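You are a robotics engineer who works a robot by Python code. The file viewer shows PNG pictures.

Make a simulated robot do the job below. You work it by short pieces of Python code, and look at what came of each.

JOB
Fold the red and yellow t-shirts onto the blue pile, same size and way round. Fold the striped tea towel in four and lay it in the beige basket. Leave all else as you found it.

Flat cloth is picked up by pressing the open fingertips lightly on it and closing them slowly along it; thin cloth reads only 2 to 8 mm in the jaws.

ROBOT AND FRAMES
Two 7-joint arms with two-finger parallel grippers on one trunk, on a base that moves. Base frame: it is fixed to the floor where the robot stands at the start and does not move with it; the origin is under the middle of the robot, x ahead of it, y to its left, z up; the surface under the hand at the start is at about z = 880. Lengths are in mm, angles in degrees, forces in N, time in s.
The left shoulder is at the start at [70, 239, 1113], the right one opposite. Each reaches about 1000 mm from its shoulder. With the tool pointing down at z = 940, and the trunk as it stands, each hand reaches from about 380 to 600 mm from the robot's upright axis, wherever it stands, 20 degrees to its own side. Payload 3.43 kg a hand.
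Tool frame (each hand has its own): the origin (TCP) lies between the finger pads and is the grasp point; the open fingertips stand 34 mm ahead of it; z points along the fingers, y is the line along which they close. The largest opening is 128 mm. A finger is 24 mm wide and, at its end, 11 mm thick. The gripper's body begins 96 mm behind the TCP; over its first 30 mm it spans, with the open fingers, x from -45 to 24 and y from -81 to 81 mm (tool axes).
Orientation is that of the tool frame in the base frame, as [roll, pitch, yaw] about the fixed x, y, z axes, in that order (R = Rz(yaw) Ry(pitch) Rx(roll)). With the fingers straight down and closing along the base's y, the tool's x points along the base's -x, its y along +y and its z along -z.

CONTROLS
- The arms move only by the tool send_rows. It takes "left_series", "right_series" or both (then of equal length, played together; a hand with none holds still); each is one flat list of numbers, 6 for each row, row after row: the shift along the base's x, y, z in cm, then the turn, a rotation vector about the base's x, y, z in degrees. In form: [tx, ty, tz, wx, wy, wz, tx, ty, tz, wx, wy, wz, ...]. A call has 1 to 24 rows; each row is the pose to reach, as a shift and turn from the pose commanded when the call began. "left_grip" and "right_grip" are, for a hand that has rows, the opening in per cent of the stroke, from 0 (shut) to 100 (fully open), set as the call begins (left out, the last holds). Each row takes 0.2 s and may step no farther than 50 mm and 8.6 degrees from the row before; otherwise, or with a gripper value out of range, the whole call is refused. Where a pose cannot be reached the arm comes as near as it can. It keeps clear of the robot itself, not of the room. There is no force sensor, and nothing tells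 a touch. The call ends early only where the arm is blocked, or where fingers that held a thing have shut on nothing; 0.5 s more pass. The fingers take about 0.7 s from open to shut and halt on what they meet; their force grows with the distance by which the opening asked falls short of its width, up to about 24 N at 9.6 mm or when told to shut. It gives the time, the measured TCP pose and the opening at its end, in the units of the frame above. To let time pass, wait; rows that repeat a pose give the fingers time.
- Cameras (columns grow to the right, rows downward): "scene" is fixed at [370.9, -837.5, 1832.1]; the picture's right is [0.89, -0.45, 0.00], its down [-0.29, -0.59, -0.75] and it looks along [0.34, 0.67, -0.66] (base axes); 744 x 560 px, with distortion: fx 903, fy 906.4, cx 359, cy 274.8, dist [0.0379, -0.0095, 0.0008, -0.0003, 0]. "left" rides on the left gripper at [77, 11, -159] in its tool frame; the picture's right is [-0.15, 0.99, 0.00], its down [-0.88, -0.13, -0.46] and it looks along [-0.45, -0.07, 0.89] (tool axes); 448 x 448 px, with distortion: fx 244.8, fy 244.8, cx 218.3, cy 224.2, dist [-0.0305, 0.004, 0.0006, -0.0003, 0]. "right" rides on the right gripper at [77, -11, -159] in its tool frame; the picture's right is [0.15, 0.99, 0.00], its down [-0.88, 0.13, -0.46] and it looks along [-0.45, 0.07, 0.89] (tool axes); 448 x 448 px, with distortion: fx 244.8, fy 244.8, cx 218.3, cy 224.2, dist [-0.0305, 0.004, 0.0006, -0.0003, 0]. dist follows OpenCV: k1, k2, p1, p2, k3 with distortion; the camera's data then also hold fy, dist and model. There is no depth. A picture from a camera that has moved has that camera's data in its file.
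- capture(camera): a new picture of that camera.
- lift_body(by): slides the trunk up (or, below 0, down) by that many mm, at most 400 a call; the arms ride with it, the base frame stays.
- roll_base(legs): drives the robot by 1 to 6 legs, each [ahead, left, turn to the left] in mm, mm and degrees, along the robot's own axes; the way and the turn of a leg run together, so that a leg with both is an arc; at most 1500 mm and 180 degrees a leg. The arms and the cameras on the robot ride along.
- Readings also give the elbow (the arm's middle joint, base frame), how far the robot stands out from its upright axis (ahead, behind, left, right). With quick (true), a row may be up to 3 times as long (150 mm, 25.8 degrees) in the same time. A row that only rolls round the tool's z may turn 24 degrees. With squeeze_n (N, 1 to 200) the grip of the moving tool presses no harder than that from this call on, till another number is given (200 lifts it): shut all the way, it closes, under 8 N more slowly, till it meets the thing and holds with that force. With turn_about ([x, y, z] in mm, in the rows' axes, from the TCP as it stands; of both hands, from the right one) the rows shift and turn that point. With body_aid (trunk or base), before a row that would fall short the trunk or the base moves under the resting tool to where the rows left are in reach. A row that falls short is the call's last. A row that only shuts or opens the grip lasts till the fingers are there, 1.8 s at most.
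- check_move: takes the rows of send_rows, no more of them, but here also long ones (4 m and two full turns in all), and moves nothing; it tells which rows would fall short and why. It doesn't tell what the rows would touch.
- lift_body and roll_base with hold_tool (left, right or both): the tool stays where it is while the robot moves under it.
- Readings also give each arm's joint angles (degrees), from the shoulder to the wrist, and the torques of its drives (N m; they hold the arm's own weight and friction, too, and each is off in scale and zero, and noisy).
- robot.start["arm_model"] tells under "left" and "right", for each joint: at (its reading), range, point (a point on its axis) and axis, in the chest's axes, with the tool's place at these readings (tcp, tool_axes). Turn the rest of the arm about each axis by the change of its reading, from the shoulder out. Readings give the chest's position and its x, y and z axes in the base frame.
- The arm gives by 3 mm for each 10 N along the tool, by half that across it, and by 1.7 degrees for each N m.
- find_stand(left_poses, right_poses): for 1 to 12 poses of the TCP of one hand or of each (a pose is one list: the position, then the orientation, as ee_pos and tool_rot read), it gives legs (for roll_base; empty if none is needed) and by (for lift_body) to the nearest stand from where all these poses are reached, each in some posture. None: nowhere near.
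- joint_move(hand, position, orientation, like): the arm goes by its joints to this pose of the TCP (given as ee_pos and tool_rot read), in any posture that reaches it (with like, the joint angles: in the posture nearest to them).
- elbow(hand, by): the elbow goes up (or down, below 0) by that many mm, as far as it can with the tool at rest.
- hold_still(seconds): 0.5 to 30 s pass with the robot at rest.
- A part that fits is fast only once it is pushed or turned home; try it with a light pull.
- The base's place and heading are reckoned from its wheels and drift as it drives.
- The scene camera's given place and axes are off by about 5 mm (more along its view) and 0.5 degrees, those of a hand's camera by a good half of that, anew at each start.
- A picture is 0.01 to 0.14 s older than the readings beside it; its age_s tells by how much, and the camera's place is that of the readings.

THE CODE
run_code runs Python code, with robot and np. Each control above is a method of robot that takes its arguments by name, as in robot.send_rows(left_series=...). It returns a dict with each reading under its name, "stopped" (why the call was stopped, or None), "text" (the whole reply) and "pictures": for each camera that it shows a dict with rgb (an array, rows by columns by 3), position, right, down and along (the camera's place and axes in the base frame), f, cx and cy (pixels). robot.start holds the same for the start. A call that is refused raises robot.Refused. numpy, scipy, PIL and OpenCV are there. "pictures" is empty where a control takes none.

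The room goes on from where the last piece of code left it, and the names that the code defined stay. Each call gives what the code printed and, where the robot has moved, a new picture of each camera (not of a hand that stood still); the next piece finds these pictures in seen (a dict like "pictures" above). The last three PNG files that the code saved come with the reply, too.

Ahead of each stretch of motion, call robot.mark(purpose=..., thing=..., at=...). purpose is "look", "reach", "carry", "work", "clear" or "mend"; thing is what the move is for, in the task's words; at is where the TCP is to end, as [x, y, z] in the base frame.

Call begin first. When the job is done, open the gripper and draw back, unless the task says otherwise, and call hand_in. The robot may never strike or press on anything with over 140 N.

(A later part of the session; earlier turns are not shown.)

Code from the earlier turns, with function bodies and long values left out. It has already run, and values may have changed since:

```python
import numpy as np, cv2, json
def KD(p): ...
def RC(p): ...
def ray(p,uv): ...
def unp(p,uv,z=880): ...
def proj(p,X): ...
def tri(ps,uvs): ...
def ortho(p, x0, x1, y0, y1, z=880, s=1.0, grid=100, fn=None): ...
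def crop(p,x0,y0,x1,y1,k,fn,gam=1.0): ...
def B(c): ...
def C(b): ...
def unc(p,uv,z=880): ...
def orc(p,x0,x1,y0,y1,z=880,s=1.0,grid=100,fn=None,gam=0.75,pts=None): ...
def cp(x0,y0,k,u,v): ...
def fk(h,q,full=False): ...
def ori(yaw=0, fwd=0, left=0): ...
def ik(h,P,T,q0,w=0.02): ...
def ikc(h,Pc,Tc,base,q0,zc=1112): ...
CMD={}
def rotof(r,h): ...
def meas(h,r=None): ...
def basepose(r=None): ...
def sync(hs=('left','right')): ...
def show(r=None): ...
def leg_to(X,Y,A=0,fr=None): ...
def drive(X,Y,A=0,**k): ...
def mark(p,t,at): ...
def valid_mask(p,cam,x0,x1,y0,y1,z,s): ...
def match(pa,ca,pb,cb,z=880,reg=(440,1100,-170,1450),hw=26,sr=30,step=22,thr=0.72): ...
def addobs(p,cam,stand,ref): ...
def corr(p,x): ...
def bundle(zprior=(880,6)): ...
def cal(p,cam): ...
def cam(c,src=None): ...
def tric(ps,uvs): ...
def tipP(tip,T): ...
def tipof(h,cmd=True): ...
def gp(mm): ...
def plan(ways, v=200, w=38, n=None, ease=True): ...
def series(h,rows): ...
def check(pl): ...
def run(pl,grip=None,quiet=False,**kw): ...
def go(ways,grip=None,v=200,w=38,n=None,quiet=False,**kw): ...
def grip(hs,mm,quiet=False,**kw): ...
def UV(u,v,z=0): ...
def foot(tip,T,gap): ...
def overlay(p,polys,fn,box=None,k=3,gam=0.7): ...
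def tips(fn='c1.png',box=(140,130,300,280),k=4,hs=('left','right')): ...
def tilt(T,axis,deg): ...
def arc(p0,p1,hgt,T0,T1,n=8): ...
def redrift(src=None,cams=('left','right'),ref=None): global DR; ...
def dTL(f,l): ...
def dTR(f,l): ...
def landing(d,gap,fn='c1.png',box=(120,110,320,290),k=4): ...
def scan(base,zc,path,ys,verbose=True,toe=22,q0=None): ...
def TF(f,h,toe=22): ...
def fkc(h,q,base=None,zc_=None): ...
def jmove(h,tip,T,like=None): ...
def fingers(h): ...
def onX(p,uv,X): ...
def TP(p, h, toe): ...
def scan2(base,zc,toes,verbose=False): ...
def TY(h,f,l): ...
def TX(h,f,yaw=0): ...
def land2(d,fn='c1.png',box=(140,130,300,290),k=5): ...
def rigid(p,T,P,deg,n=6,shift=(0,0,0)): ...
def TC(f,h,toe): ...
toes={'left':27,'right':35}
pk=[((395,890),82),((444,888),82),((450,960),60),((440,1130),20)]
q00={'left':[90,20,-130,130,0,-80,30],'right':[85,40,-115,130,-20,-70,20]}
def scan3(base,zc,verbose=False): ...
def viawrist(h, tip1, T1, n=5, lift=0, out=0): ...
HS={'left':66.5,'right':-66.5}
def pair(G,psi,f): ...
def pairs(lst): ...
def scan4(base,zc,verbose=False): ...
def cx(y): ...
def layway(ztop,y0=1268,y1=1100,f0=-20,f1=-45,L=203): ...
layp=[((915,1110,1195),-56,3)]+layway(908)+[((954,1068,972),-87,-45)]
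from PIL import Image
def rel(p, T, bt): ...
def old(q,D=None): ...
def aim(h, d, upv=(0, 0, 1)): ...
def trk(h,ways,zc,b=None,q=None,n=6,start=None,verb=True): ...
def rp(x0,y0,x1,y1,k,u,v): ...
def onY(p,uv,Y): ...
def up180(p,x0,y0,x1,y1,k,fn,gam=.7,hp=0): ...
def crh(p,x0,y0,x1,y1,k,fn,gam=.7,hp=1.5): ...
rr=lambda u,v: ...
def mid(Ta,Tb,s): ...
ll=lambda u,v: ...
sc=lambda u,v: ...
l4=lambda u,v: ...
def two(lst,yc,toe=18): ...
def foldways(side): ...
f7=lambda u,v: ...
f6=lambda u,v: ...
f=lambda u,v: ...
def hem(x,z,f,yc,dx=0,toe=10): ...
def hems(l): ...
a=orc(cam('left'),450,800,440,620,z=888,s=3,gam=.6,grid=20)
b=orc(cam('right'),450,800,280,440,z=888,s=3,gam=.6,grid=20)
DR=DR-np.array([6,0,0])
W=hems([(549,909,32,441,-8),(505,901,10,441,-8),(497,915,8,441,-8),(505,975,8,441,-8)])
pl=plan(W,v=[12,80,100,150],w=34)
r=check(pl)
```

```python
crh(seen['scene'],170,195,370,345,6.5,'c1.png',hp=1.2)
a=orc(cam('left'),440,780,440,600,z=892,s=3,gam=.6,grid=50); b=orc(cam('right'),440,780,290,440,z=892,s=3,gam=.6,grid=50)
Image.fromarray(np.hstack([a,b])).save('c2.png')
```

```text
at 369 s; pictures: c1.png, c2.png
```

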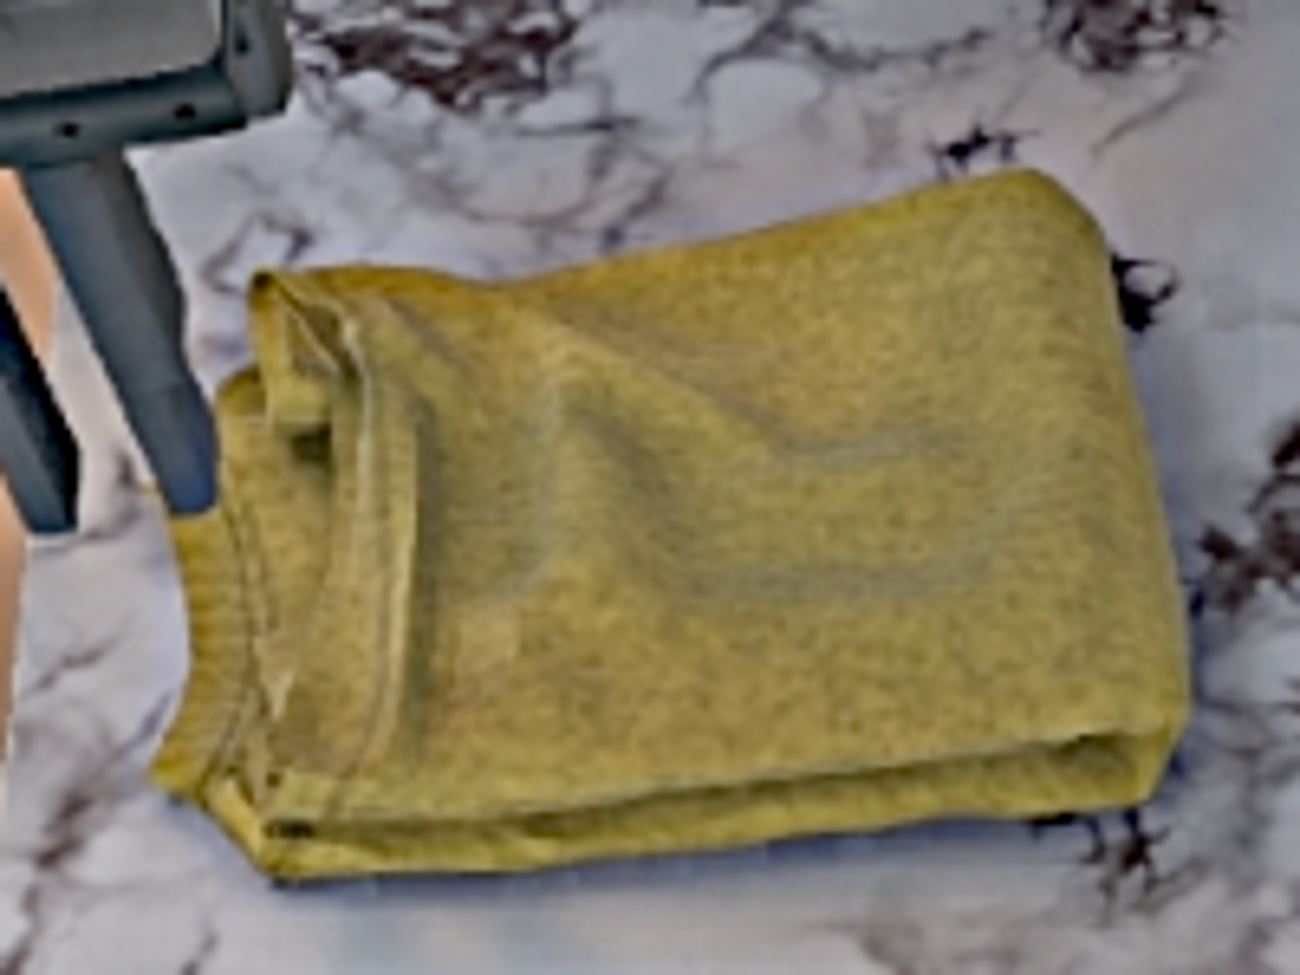

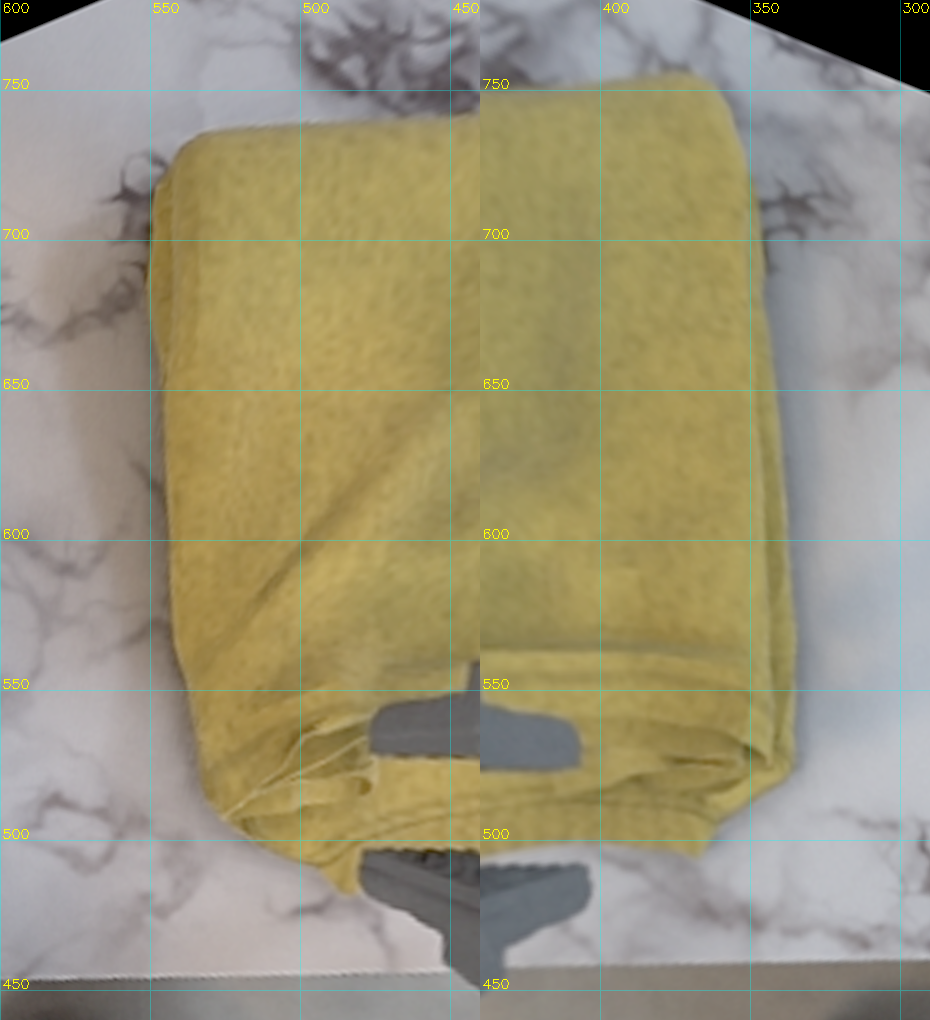

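```python
Tk=tilt(TY('left',6,0),[0,0,1],3); Ts=TF(6,'right',6); T0=CMD['left'][1]
W={'right':[((570,415,965),Ts),((600,432,930),Ts),((597,433,901),Ts),((560,432,899),Ts),((518,430,898),Ts),((508,400,935),Ts),((500,290,985),TF(8,'right',14))],
   'left':[((600,560,1000),mid(T0,Tk,.15)),((680,570,1000),mid(T0,Tk,.3)),((735,550,990),mid(T0,Tk,.5)),((765,520,975),mid(T0,Tk,.65)),((775,490,955),mid(T0,Tk,.82)),((775,465,935),mid(T0,Tk,.95)),((770,454,900),Tk)]}
for h in W: print(trk(h,W[h],1250,verb=False))
pl=plan(W,v=[200,200,150,90,90,150,200],w=42); r=check(pl)
mark('work','yellow t-shirt: stroke the hem flat',(515,430,932))
if 'every row' in r['text']: run(pl,grip={'left':100,'right':20})
```

```text
(array([ 103.56751779,   48.03985798, -108.68782201,  128.54727052,   86.60260865,  -62.50411615,  -10.51151574]), np.float64(0.0010923932378936528))
(array([  91.0141908 ,    2.12586526, -110.68722041,   51.01712482,   99.4045097 ,  -71.13709809, -128.6140307 ]), np.float64(0.0020926368459427192))
every row is in reach
t 374.0 stopped None base [ -5.3 446.   -0.2] chest z 1250.7
  left [764.9 453.1 935.4] zdir [ 0.1   0.01 -0.99] ydir [ 0.05 -1.    0.  ] gap 100.3 q [92, 3, -110, 53, 98, -71, -127] err [-1.5 -0.7  1.6]
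  right [ 493.9  281.2 1018.2] zdir [ 0.14  0.24 -0.96] ydir [-0.99 -0.   -0.14] gap 20.1 q [104, 48, -108, 130, 86, -63, -9] err [-1.5 -0.6  0.5]
at 374 s; pictures: scene, right, left
```

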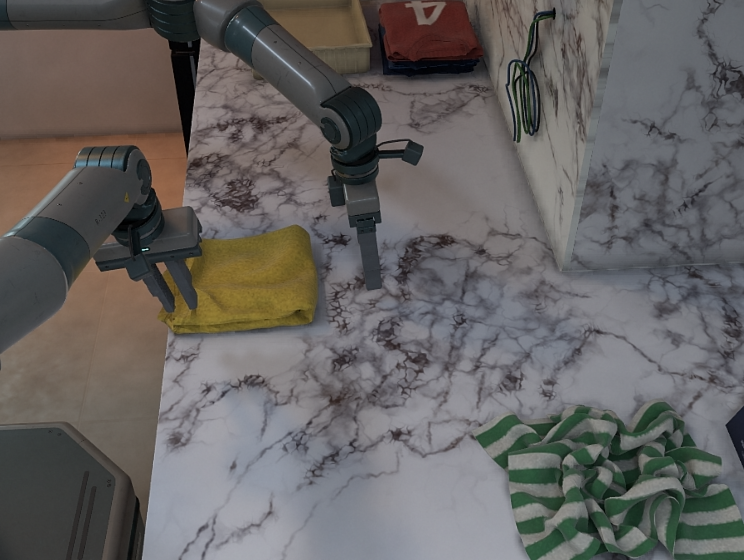

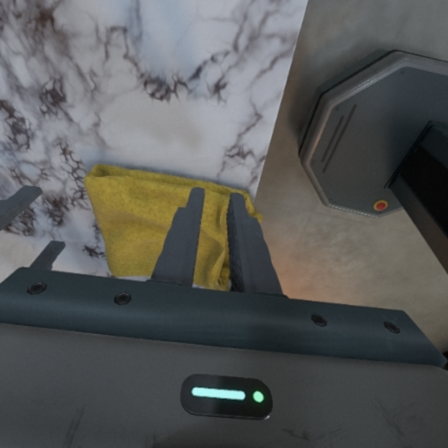

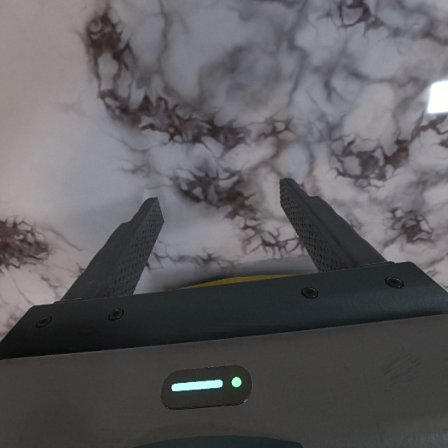

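```python
crh(seen['scene'],170,195,400,345,6,'c1.png',hp=1.2)
orc(cam('scene'),440,820,300,620,z=888,s=3,gam=.7,grid=50,fn='c2.png')
```

```text
at 374 s; pictures: c1.png, c2.png
```

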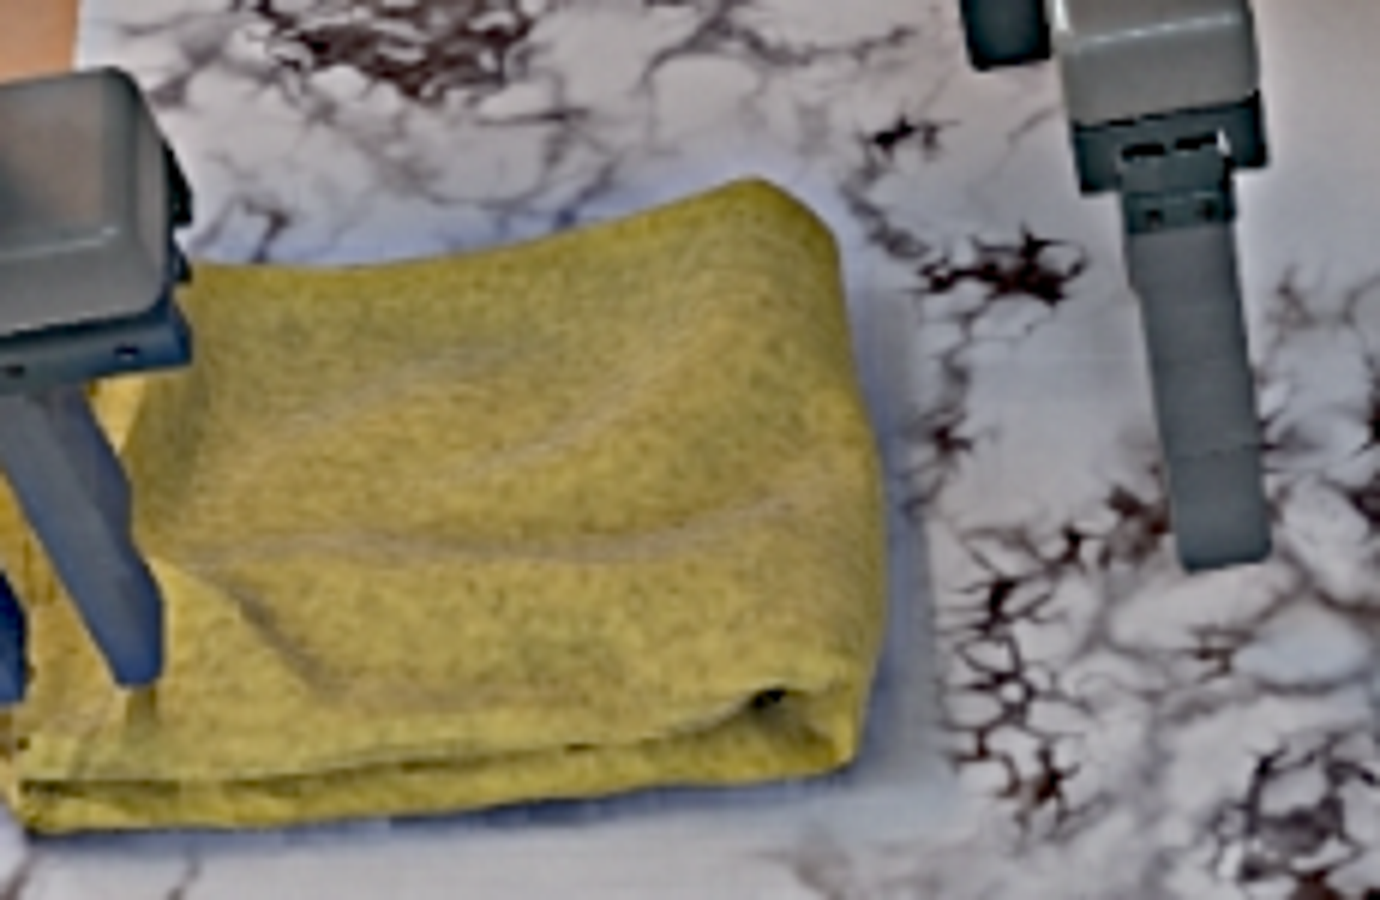

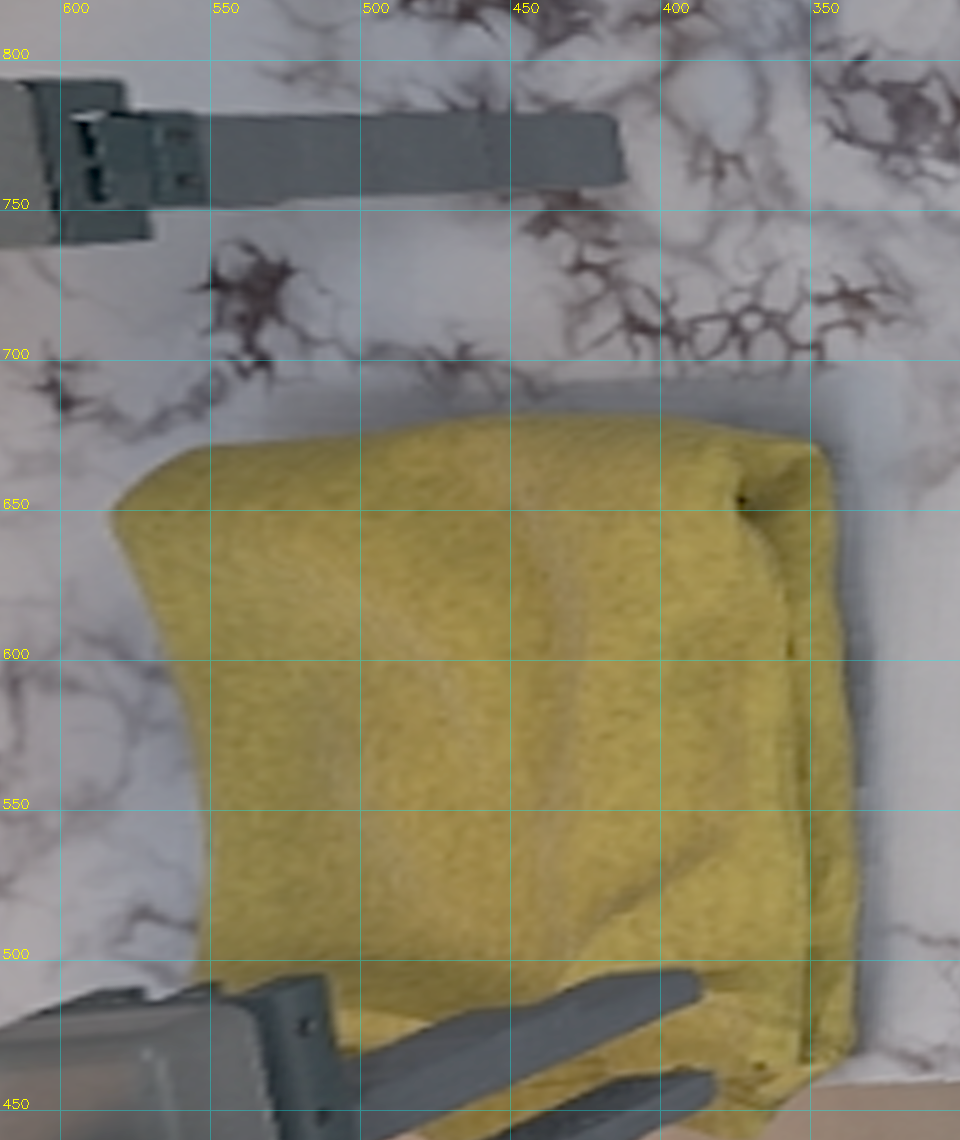

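```python
crh(seen['right'],150,160,290,300,8,'c1.png',.6,hp=1.5)
crh(seen['scene'],140,235,260,345,9,'c2.png',hp=1.5)
```

```text
at 374 s; pictures: c1.png, c2.png
```

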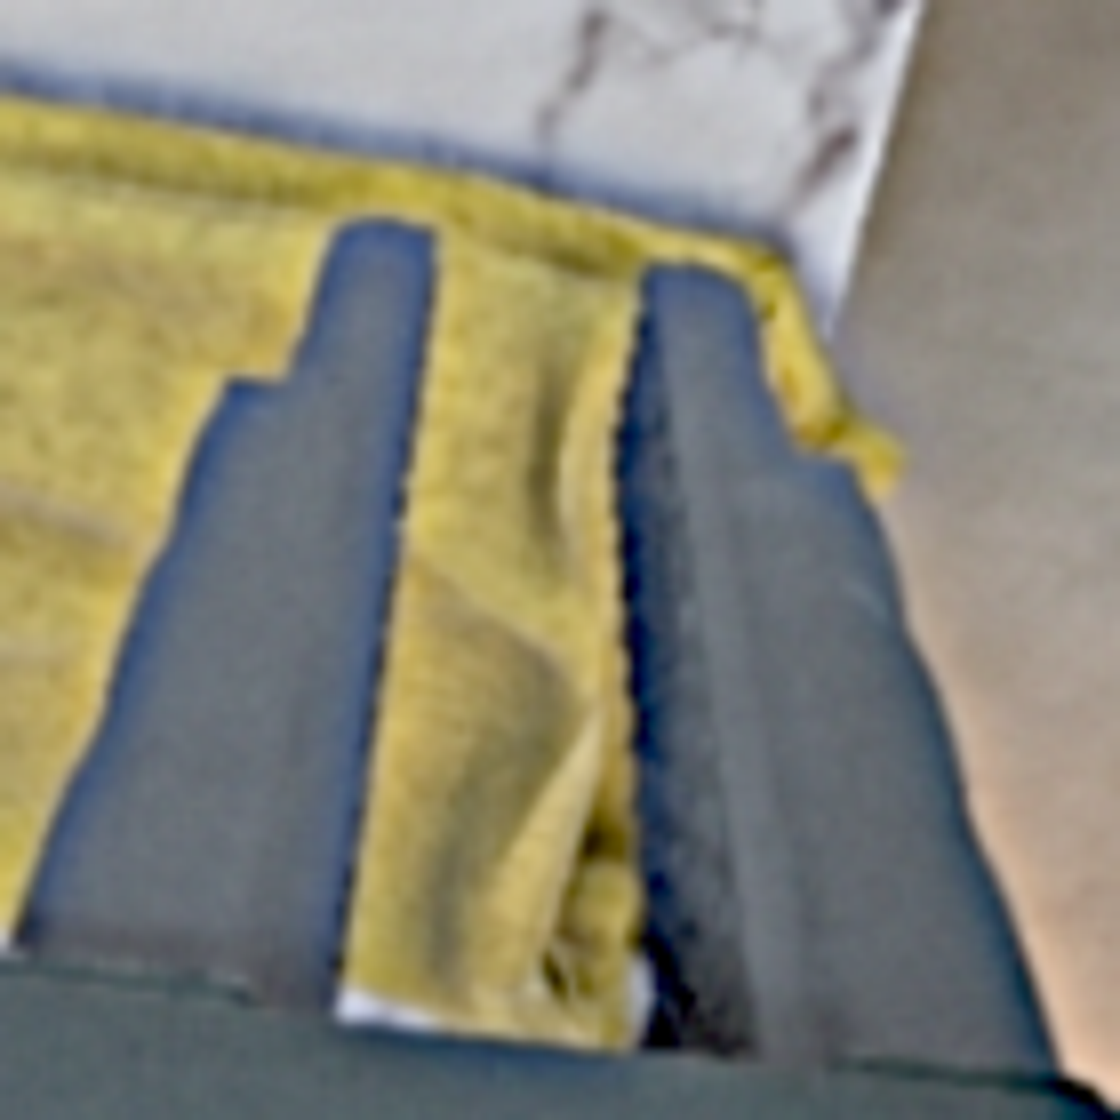

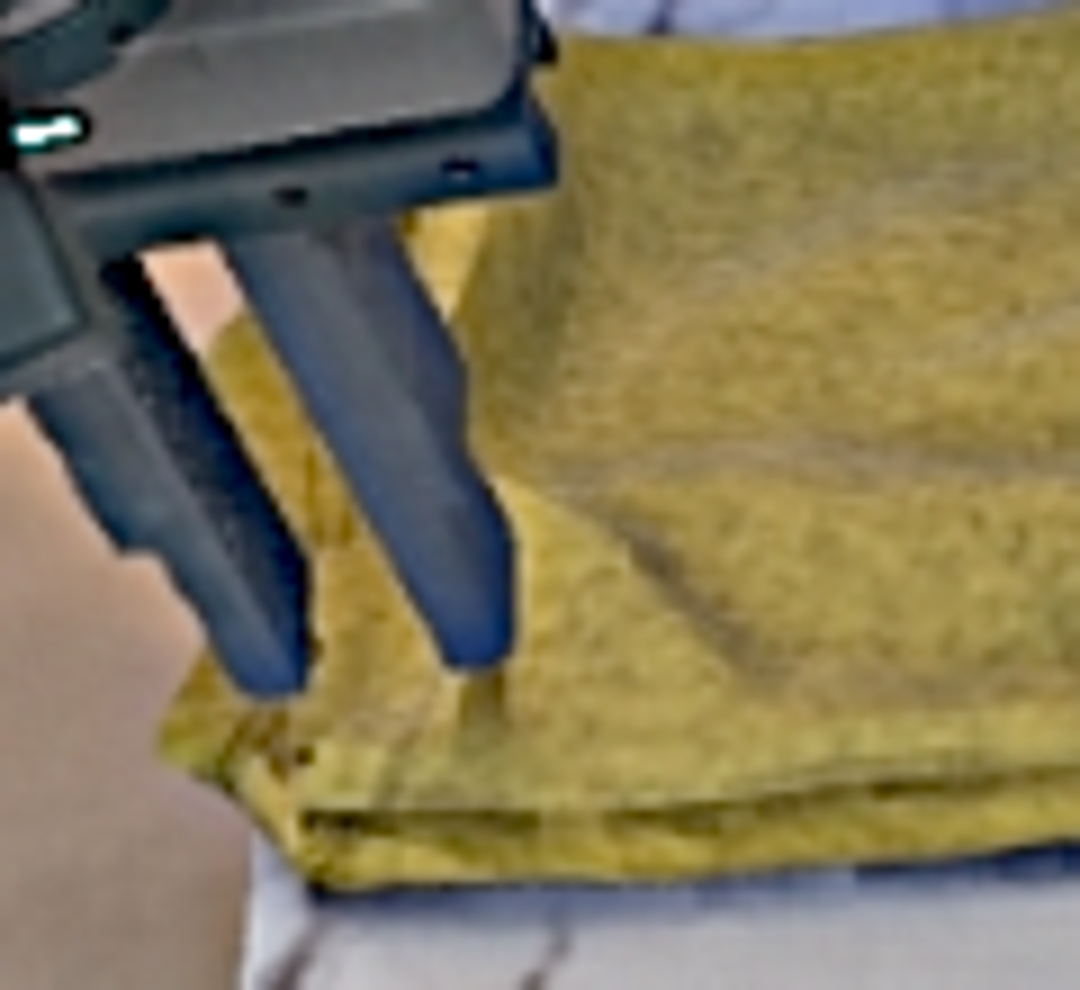

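```python
W={'left':[((712,445,884.5),Tk),((690,443,884),Tk),((653,441,884),Tk),((662,442,900),Tk),((665,470,985),Tk)]}
print(trk('left',W['left'],1250,verb=False))
pl=plan(W,v=[130,70,60,90,170]); r=check(pl)
mark('work','yellow t-shirt: push the packet over the edge for the grip',(650,441,918))
if 'every row' in r['text']: run(pl)
```

```text
(array([ 102.45020366,   13.97345932, -109.60563903,   85.12056278,   98.19180685,  -73.13592766, -108.01814518]), np.float64(0.0014682401369947866))
every row is in reach
t 376.8 stopped None base [ -5.3 446.   -0.2] chest z 1249.5
  left [ 660.   469.5 1020.4] zdir [ 0.1   0.01 -0.99] ydir [ 0.05 -1.    0.  ] gap 100.3 q [104, 14, -111, 86, 99, -72, -108] err [-1.4 -0.3  1.6]
  right [ 494.   281.3 1018.1] zdir [ 0.14  0.24 -0.96] ydir [-0.99 -0.   -0.14] gap 20.1 q [105, 48, -110, 130, 86, -62, -9] err [-1.4 -0.5  0.4]
at 377 s; pictures: scene, left
```

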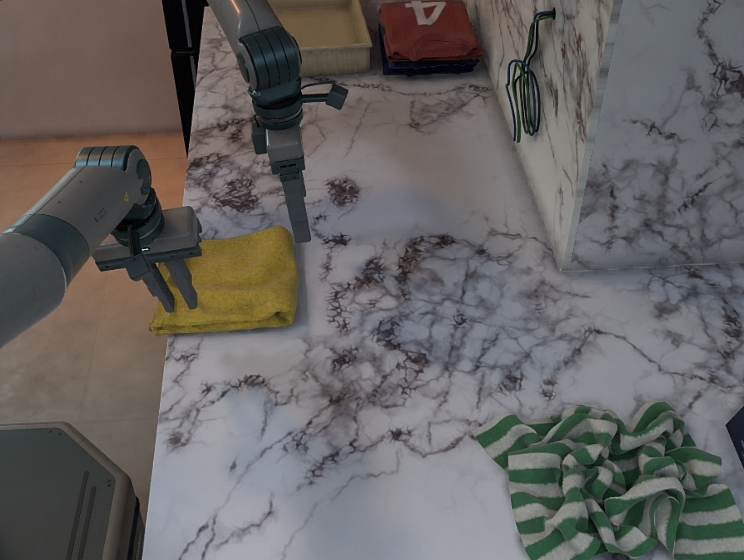

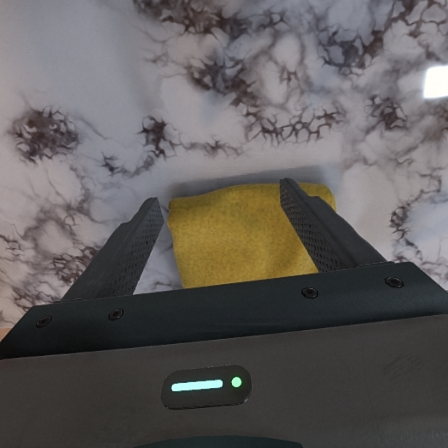

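```python
orc(cam('scene'),380,720,300,620,z=888,s=3,gam=.7,grid=50,fn='c2.png')
orc(cam('right'),380,720,300,620,z=888,s=3,gam=.6,grid=50,fn='c1.png')
YC=436
print(pk,layp,q00,toes,HS)
for base in [(-175,YC-350,25),(-190,YC-330,25),(-200,YC-300,20)]:
  for zc in (1112,1160,1200,1250):
    o=[]
    for h in HS:
        ws=[pair((x,YC,z),0,f)[h] for (x,z),f in [((385,890),82),((442,886),82),((455,960),65),((460,1110),20)]]
        q,wst=trk(h,ws,zc,b=base,q=q00[h],start=ws[0],verb=False); o.append(round(wst,1))
    print(base,zc,o)
```

```text
[((395, 890), 82), ((444, 888), 82), ((450, 960), 60), ((440, 1130), 20)] [((915, 1110, 1195), -56, 3), ((945.1, 1268, 1136), -87, -16), ((945.1, 1268, 1099), -87, -20), ((947.75, 1212, 1050.1), -87, -28), ((950.5, 1150, 993.26), -87, -37), ((953.5, 1100, 938), -87, -45), ((954, 1068, 972), -87, -45)] {'left': [90, 20, -130, 130, 0, -80, 30], 'right': [85, 40, -115, 130, -20, -70, 20]} {'left': 27, 'right': 35} {'left': 66.5, 'right': -66.5}
(-175, 86, 25) 1112 [np.float64(0.0), np.float64(0.0)]
(-175, 86, 25) 1160 [np.float64(0.0), np.float64(0.0)]
(-175, 86, 25) 1200 [np.float64(0.0), np.float64(0.0)]
(-175, 86, 25) 1250 [np.float64(0.0), np.float64(0.0)]
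(-190, 106, 25) 1112 [np.float64(0.0), np.float64(0.0)]
(-190, 106, 25) 1160 [np.float64(0.0), np.float64(0.0)]
(-190, 106, 25) 1200 [np.float64(0.0), np.float64(0.0)]
(-190, 106, 25) 1250 [np.float64(0.0), np.float64(0.0)]
(-200, 136, 20) 1112 [np.float64(0.1), np.float64(0.0)]
(-200, 136, 20) 1160 [np.float64(0.0), np.float64(0.0)]
(-200, 136, 20) 1200 [np.float64(0.0), np.float64(0.0)]
(-200, 136, 20) 1250 [np.float64(0.0), np.float64(0.0)]
at 377 s; pictures: c2.png, c1.png
```

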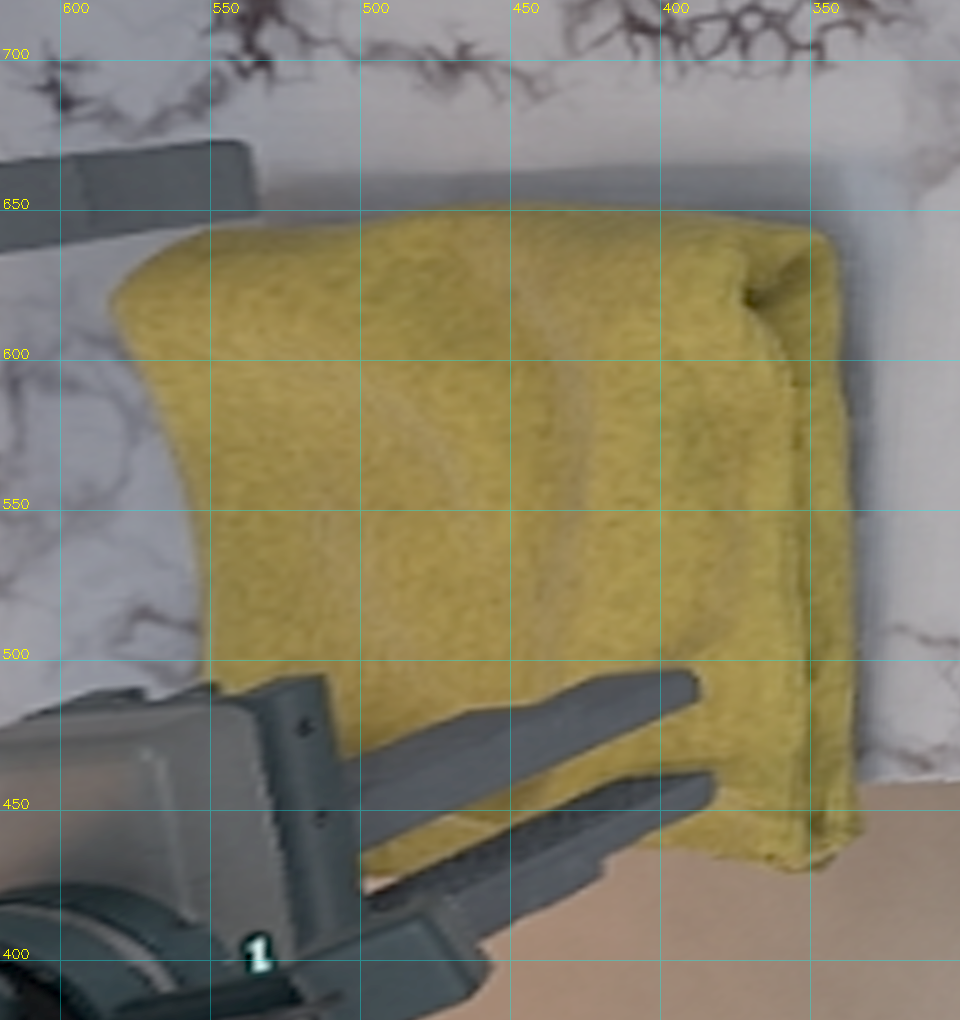

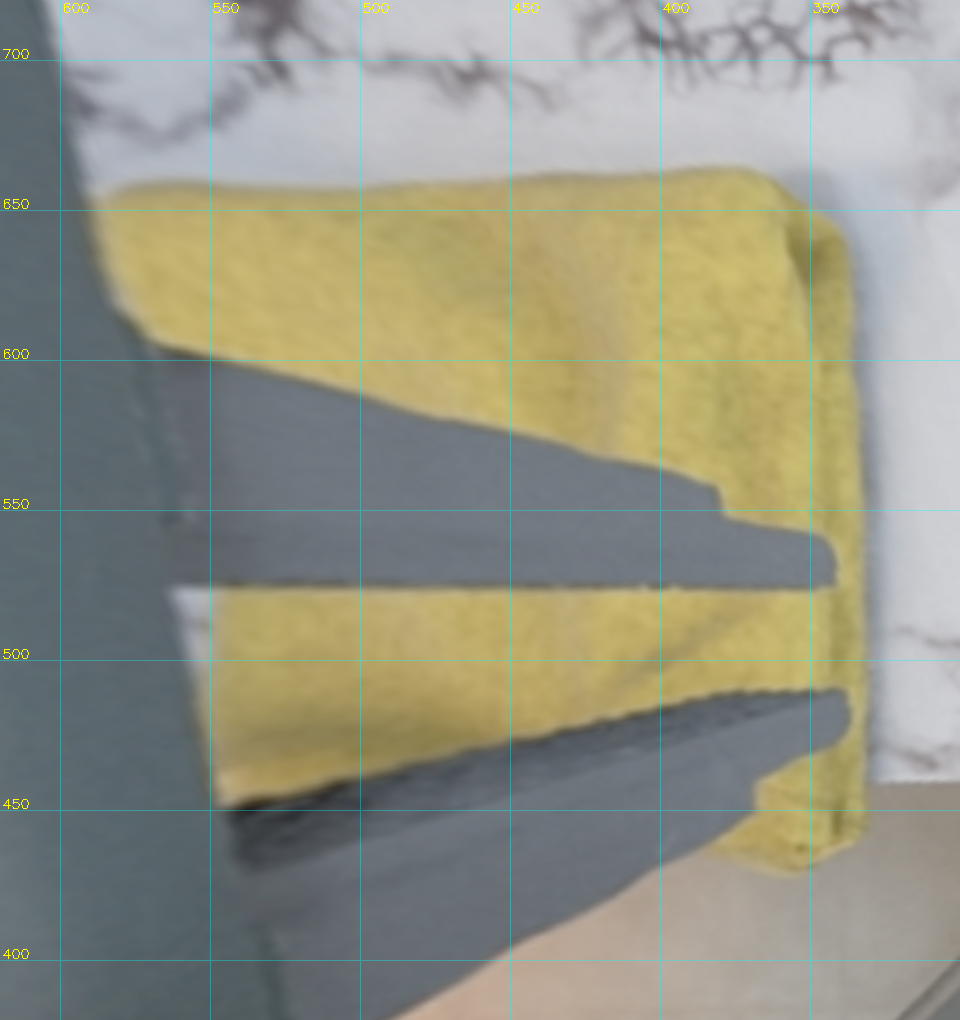

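```python
mark('reach','yellow t-shirt packet, open end',(420,YC,890))
drive(-190,106,25)
tgt=pair((380,YC,892),0,82)
def clear_check(pl,gap):
    for h in pl:
        worst=-1e9
        for P,T in pl[h]:
            pts=[P+T@np.array([x,y,z]) for x in(-12,12) for y in(-gap/2-11,gap/2+11) for z in(34,0)]+[P+T@np.array([x,y,-96]) for x in(-45,24) for y in(-81,81)]+[P+T@np.array([100,0,-150])]
            for q in pts:
                if q[2]<935: worst=max(worst,q[0])
        print(h,'max X below z 935:',round(worst))
W={h:viawrist(h,*tgt[h],n=6,lift=30) for h in HS}
for h in W: print(trk(h,W[h],1250,verb=False,n=2))
pl=plan(W,v=200,w=42); clear_check(pl,110); r=check(pl)
for h in W: print([w[0].round(0).tolist() for w in W[h]])
```

```text
t 379.7 stopped None base [-194.   100.4   25.2] chest z 1249.6
  left [ 401.9  411.7 1021.1] zdir [ 0.09  0.05 -0.99] ydir [ 0.47 -0.88 -0.  ] gap 100.3 q [104, 14, -111, 86, 99, -72, -108] err [0. 0. 0.]
  right [ 332.   170.9 1018.5] zdir [ 0.02  0.28 -0.96] ydir [-0.89 -0.42 -0.14] gap 20.1 q [105, 48, -110, 130, 86, -62, -9] err [0. 0. 0.]
(array([  55.15044149,   30.55925684, -100.7754177 ,  110.27891174,  -32.16465791,  -87.95052568,   10.09941452]), np.float64(0.0052609324660642925))
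(array([  66.68049757,   17.56659636, -121.22635108,  112.91418138,  -28.36760503,  -96.23497128,   28.50668619]), np.float64(0.0035794008217230827))
left max X below z 935: 417
right max X below z 935: 380
every row is in reach
[[428.0, 399.0, 960.0], [447.0, 397.0, 945.0], [456.0, 409.0, 935.0], [449.0, 433.0, 925.0], [425.0, 465.0, 911.0], [380.0, 503.0, 892.0]]
[[356.0, 221.0, 961.0], [376.0, 259.0, 944.0], [390.0, 294.0, 931.0], [396.0, 324.0, 918.0], [393.0, 349.0, 905.0], [380.0, 370.0, 892.0]]
at 380 s; pictures: scene, right, left
```

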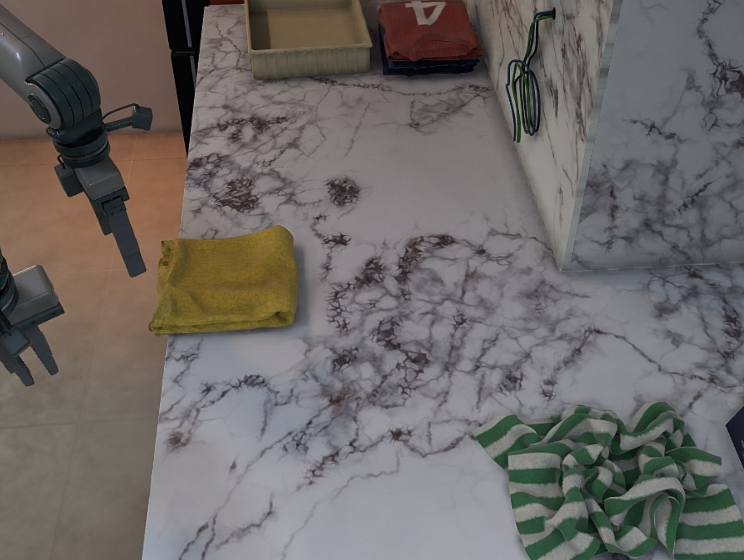

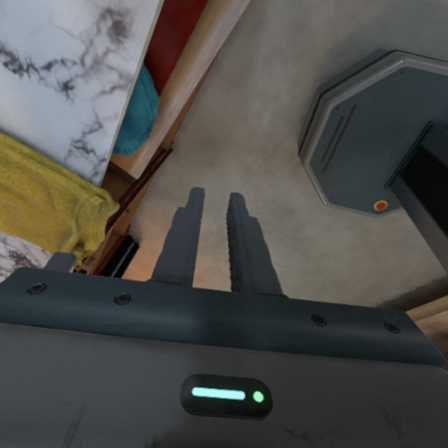

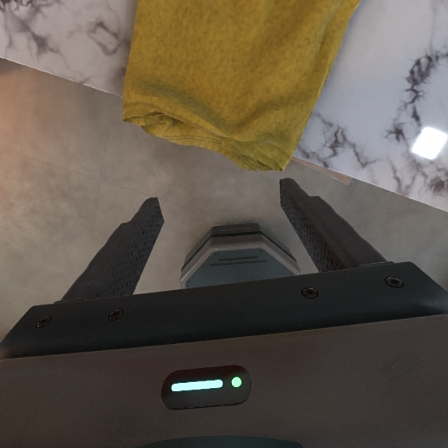

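```python
redrift()
orc(cam('left'),390,680,300,580,z=890,s=4,gam=.55,grid=20,fn='c1.png')
W={h:viawrist(h,*tgt[h],n=6,lift=30,out=-28 if h=='left' else 0) for h in HS}
for h in W: print(trk(h,W[h],1250,verb=False,n=2))
pl=plan(W,v=200,w=42); clear_check(pl,110); r=check(pl)
if 'every row' in r['text']: run(pl,grip=110)
```

```text
n 42 extra drift [-1.29 -6.52 -0.25] median [-3.3 -7.2]
DR [ -0.53 -26.94  -1.92]
(array([  56.34159006,   30.3485152 , -102.37728912,  110.2787794 ,  -31.56020204,  -88.63676964,   11.20343909]), np.float64(0.005396099694874559))
(array([  66.68049757,   17.56659636, -121.22635108,  112.91418138,  -28.36760503,  -96.23497128,   28.50668619]), np.float64(0.0035794008217230827))
left max X below z 935: 393
right max X below z 935: 380
every row is in reach
t 383.9 stopped None base [-193.9  100.5   25.2] chest z 1249.4
  left [350.5 488.1 895.6] zdir [ 0.88  0.45 -0.13] ydir [0.14 0.   0.99] gap 110.3 q [60, 30, -107, 112, -30, -92, 14] err [ 0.5  1.  -0.6]
  right [352.6 350.  895.5] zdir [ 0.81  0.57 -0.11] ydir [-0.14 -0.   -0.99] gap 110.3 q [67, 18, -122, 114, -29, -98, 28] err [ 0.2 -0.  -0.4]
at 384 s; pictures: scene, right, left, c1.png
```

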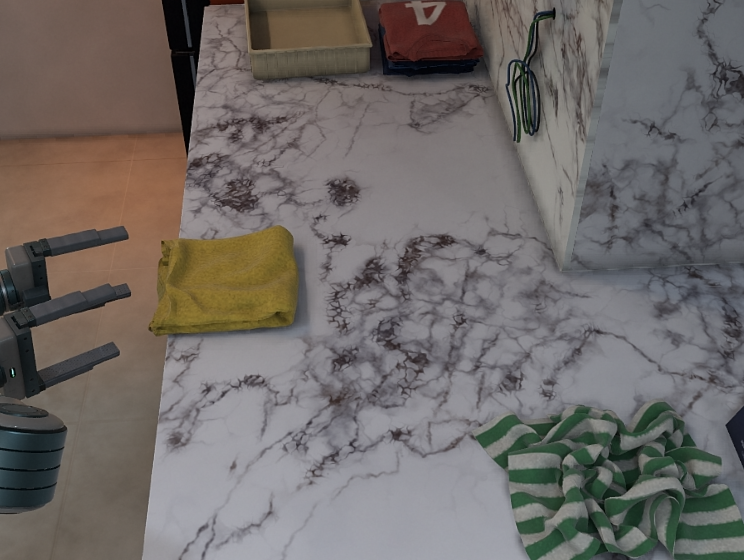

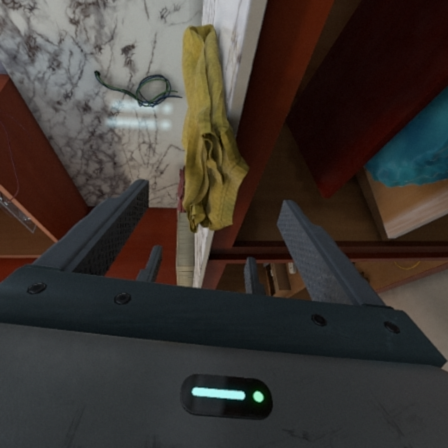

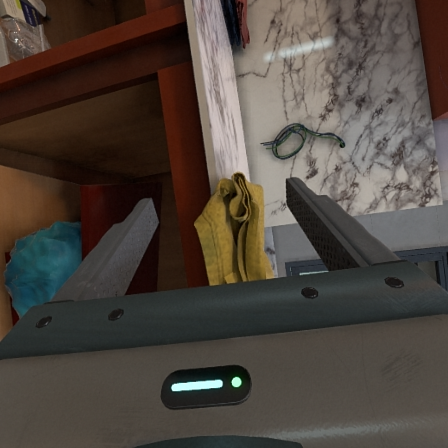

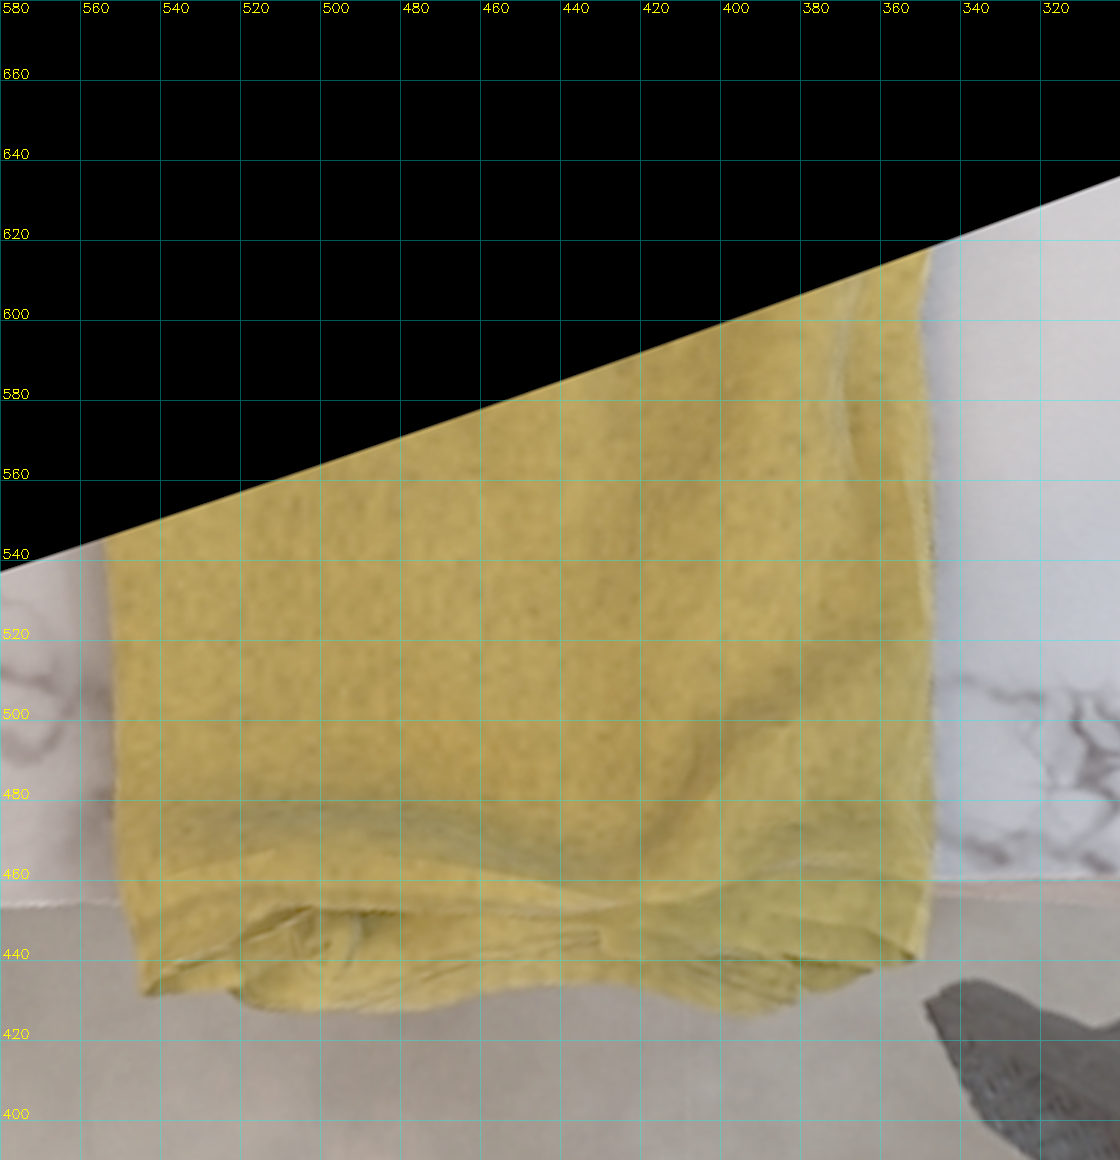

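```python
Image.fromarray(np.hstack([overlay(cam(h),[],None,(100,90,340,300),3,0.55) for h in ('left','right')])).save('c2.png')
crh(seen['scene'],100,200,320,380,5.5,'c3.png',hp=1.2)
```

```text
at 384 s; pictures: c2.png, c3.png
```

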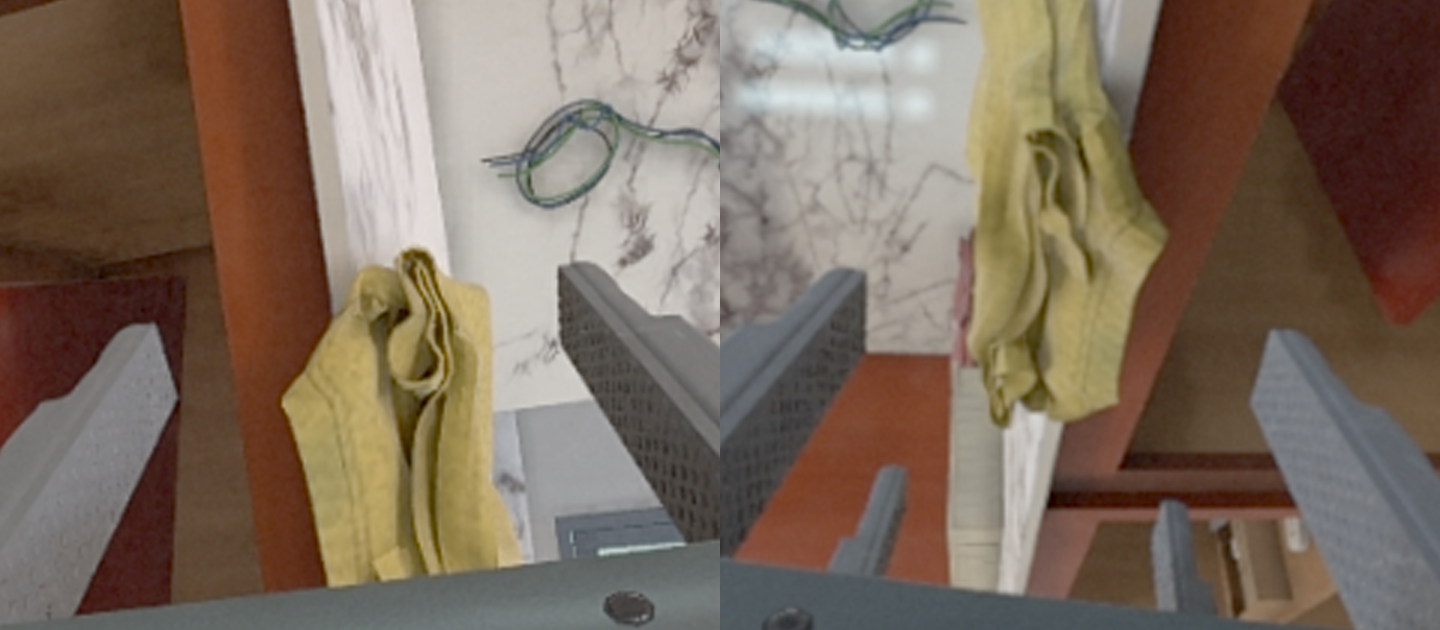

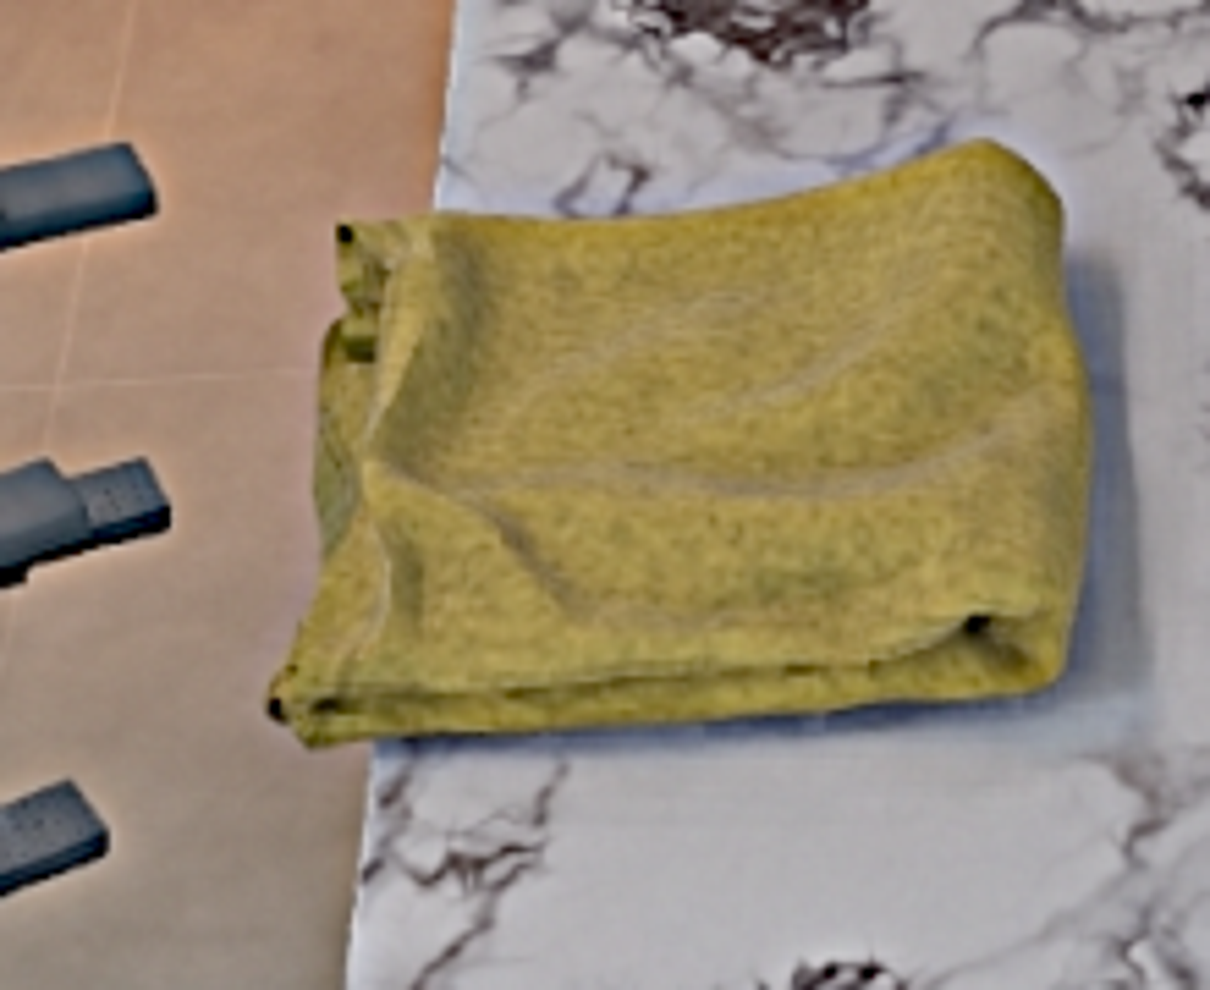

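```python
YC=448; psi=2
def clampw(l): return pairs([((x,YC,z),psi,82) for x,z in l])
W=clampw([(415,888),(447,886)])
print({h:W[h][-1][0].round(1) for h in W})
pl=plan(W,v=[110,70]); r=check(pl)
if 'every row' in r['text']:
    run(pl); grip(['left','right'],0,squeeze_n=12)
```

```text
{'left': array([444.7, 514.5, 886. ]), 'right': array([449.3, 381.5, 886. ])}
every row is in reach
t 385.7 stopped None base [-193.9  100.5   25.2] chest z 1249.7
  left [416.2 498.5 889.2] zdir [ 0.87  0.48 -0.13] ydir [0.14 0.01 0.99] gap 110.3 q [61, 25, -104, 100, -26, -86, 15] err [ 1.   0.5 -1. ]
  right [423.2 361.  889.6] zdir [ 0.79  0.6  -0.11] ydir [-0.14 -0.01 -0.99] gap 110.3 q [70, 21, -121, 106, -28, -85, 33] err [ 0.8 -0.1 -0.3]
t 390.6 stopped None base [-193.9  100.5   25.2] chest z 1250.6
  left [415.7 498.3 889.7] zdir [ 0.87  0.48 -0.12] ydir [0.13 0.01 0.99] gap 8.2 q [61, 25, -105, 100, -26, -86, 16] err [ 0.4  0.3 -0.5]
  right [422.5 361.4 889.9] zdir [ 0.79  0.6  -0.12] ydir [-0.14 -0.01 -0.99] gap 6.7 q [70, 21, -121, 106, -28, -84, 33] err [0.1 0.3 0. ]
at 391 s; pictures: scene, right, left
```

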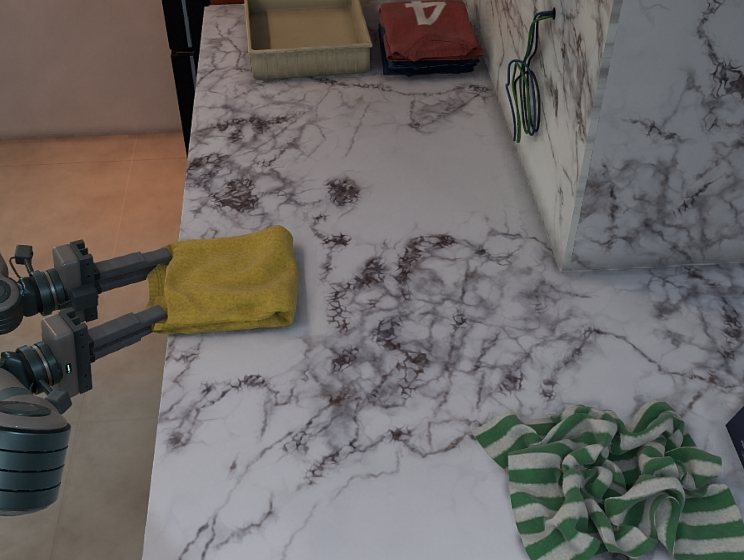

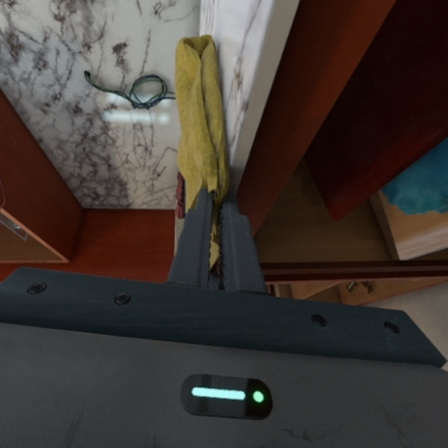

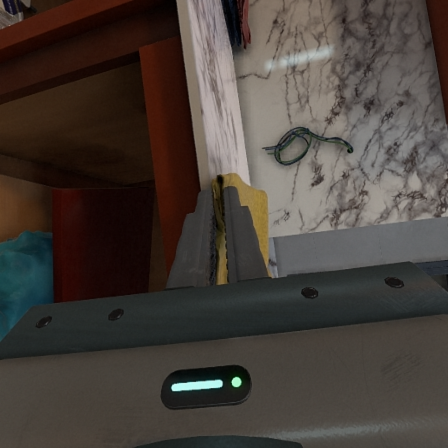

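```python
Image.fromarray(np.hstack([overlay(cam(h),[],None,(130,90,310,300),4,0.55) for h in ('left','right')])).save('c2.png')
crh(seen['scene'],100,200,320,380,5.5,'c3.png',hp=1.2)
```

```text
at 391 s; pictures: c2.png, c3.png
```

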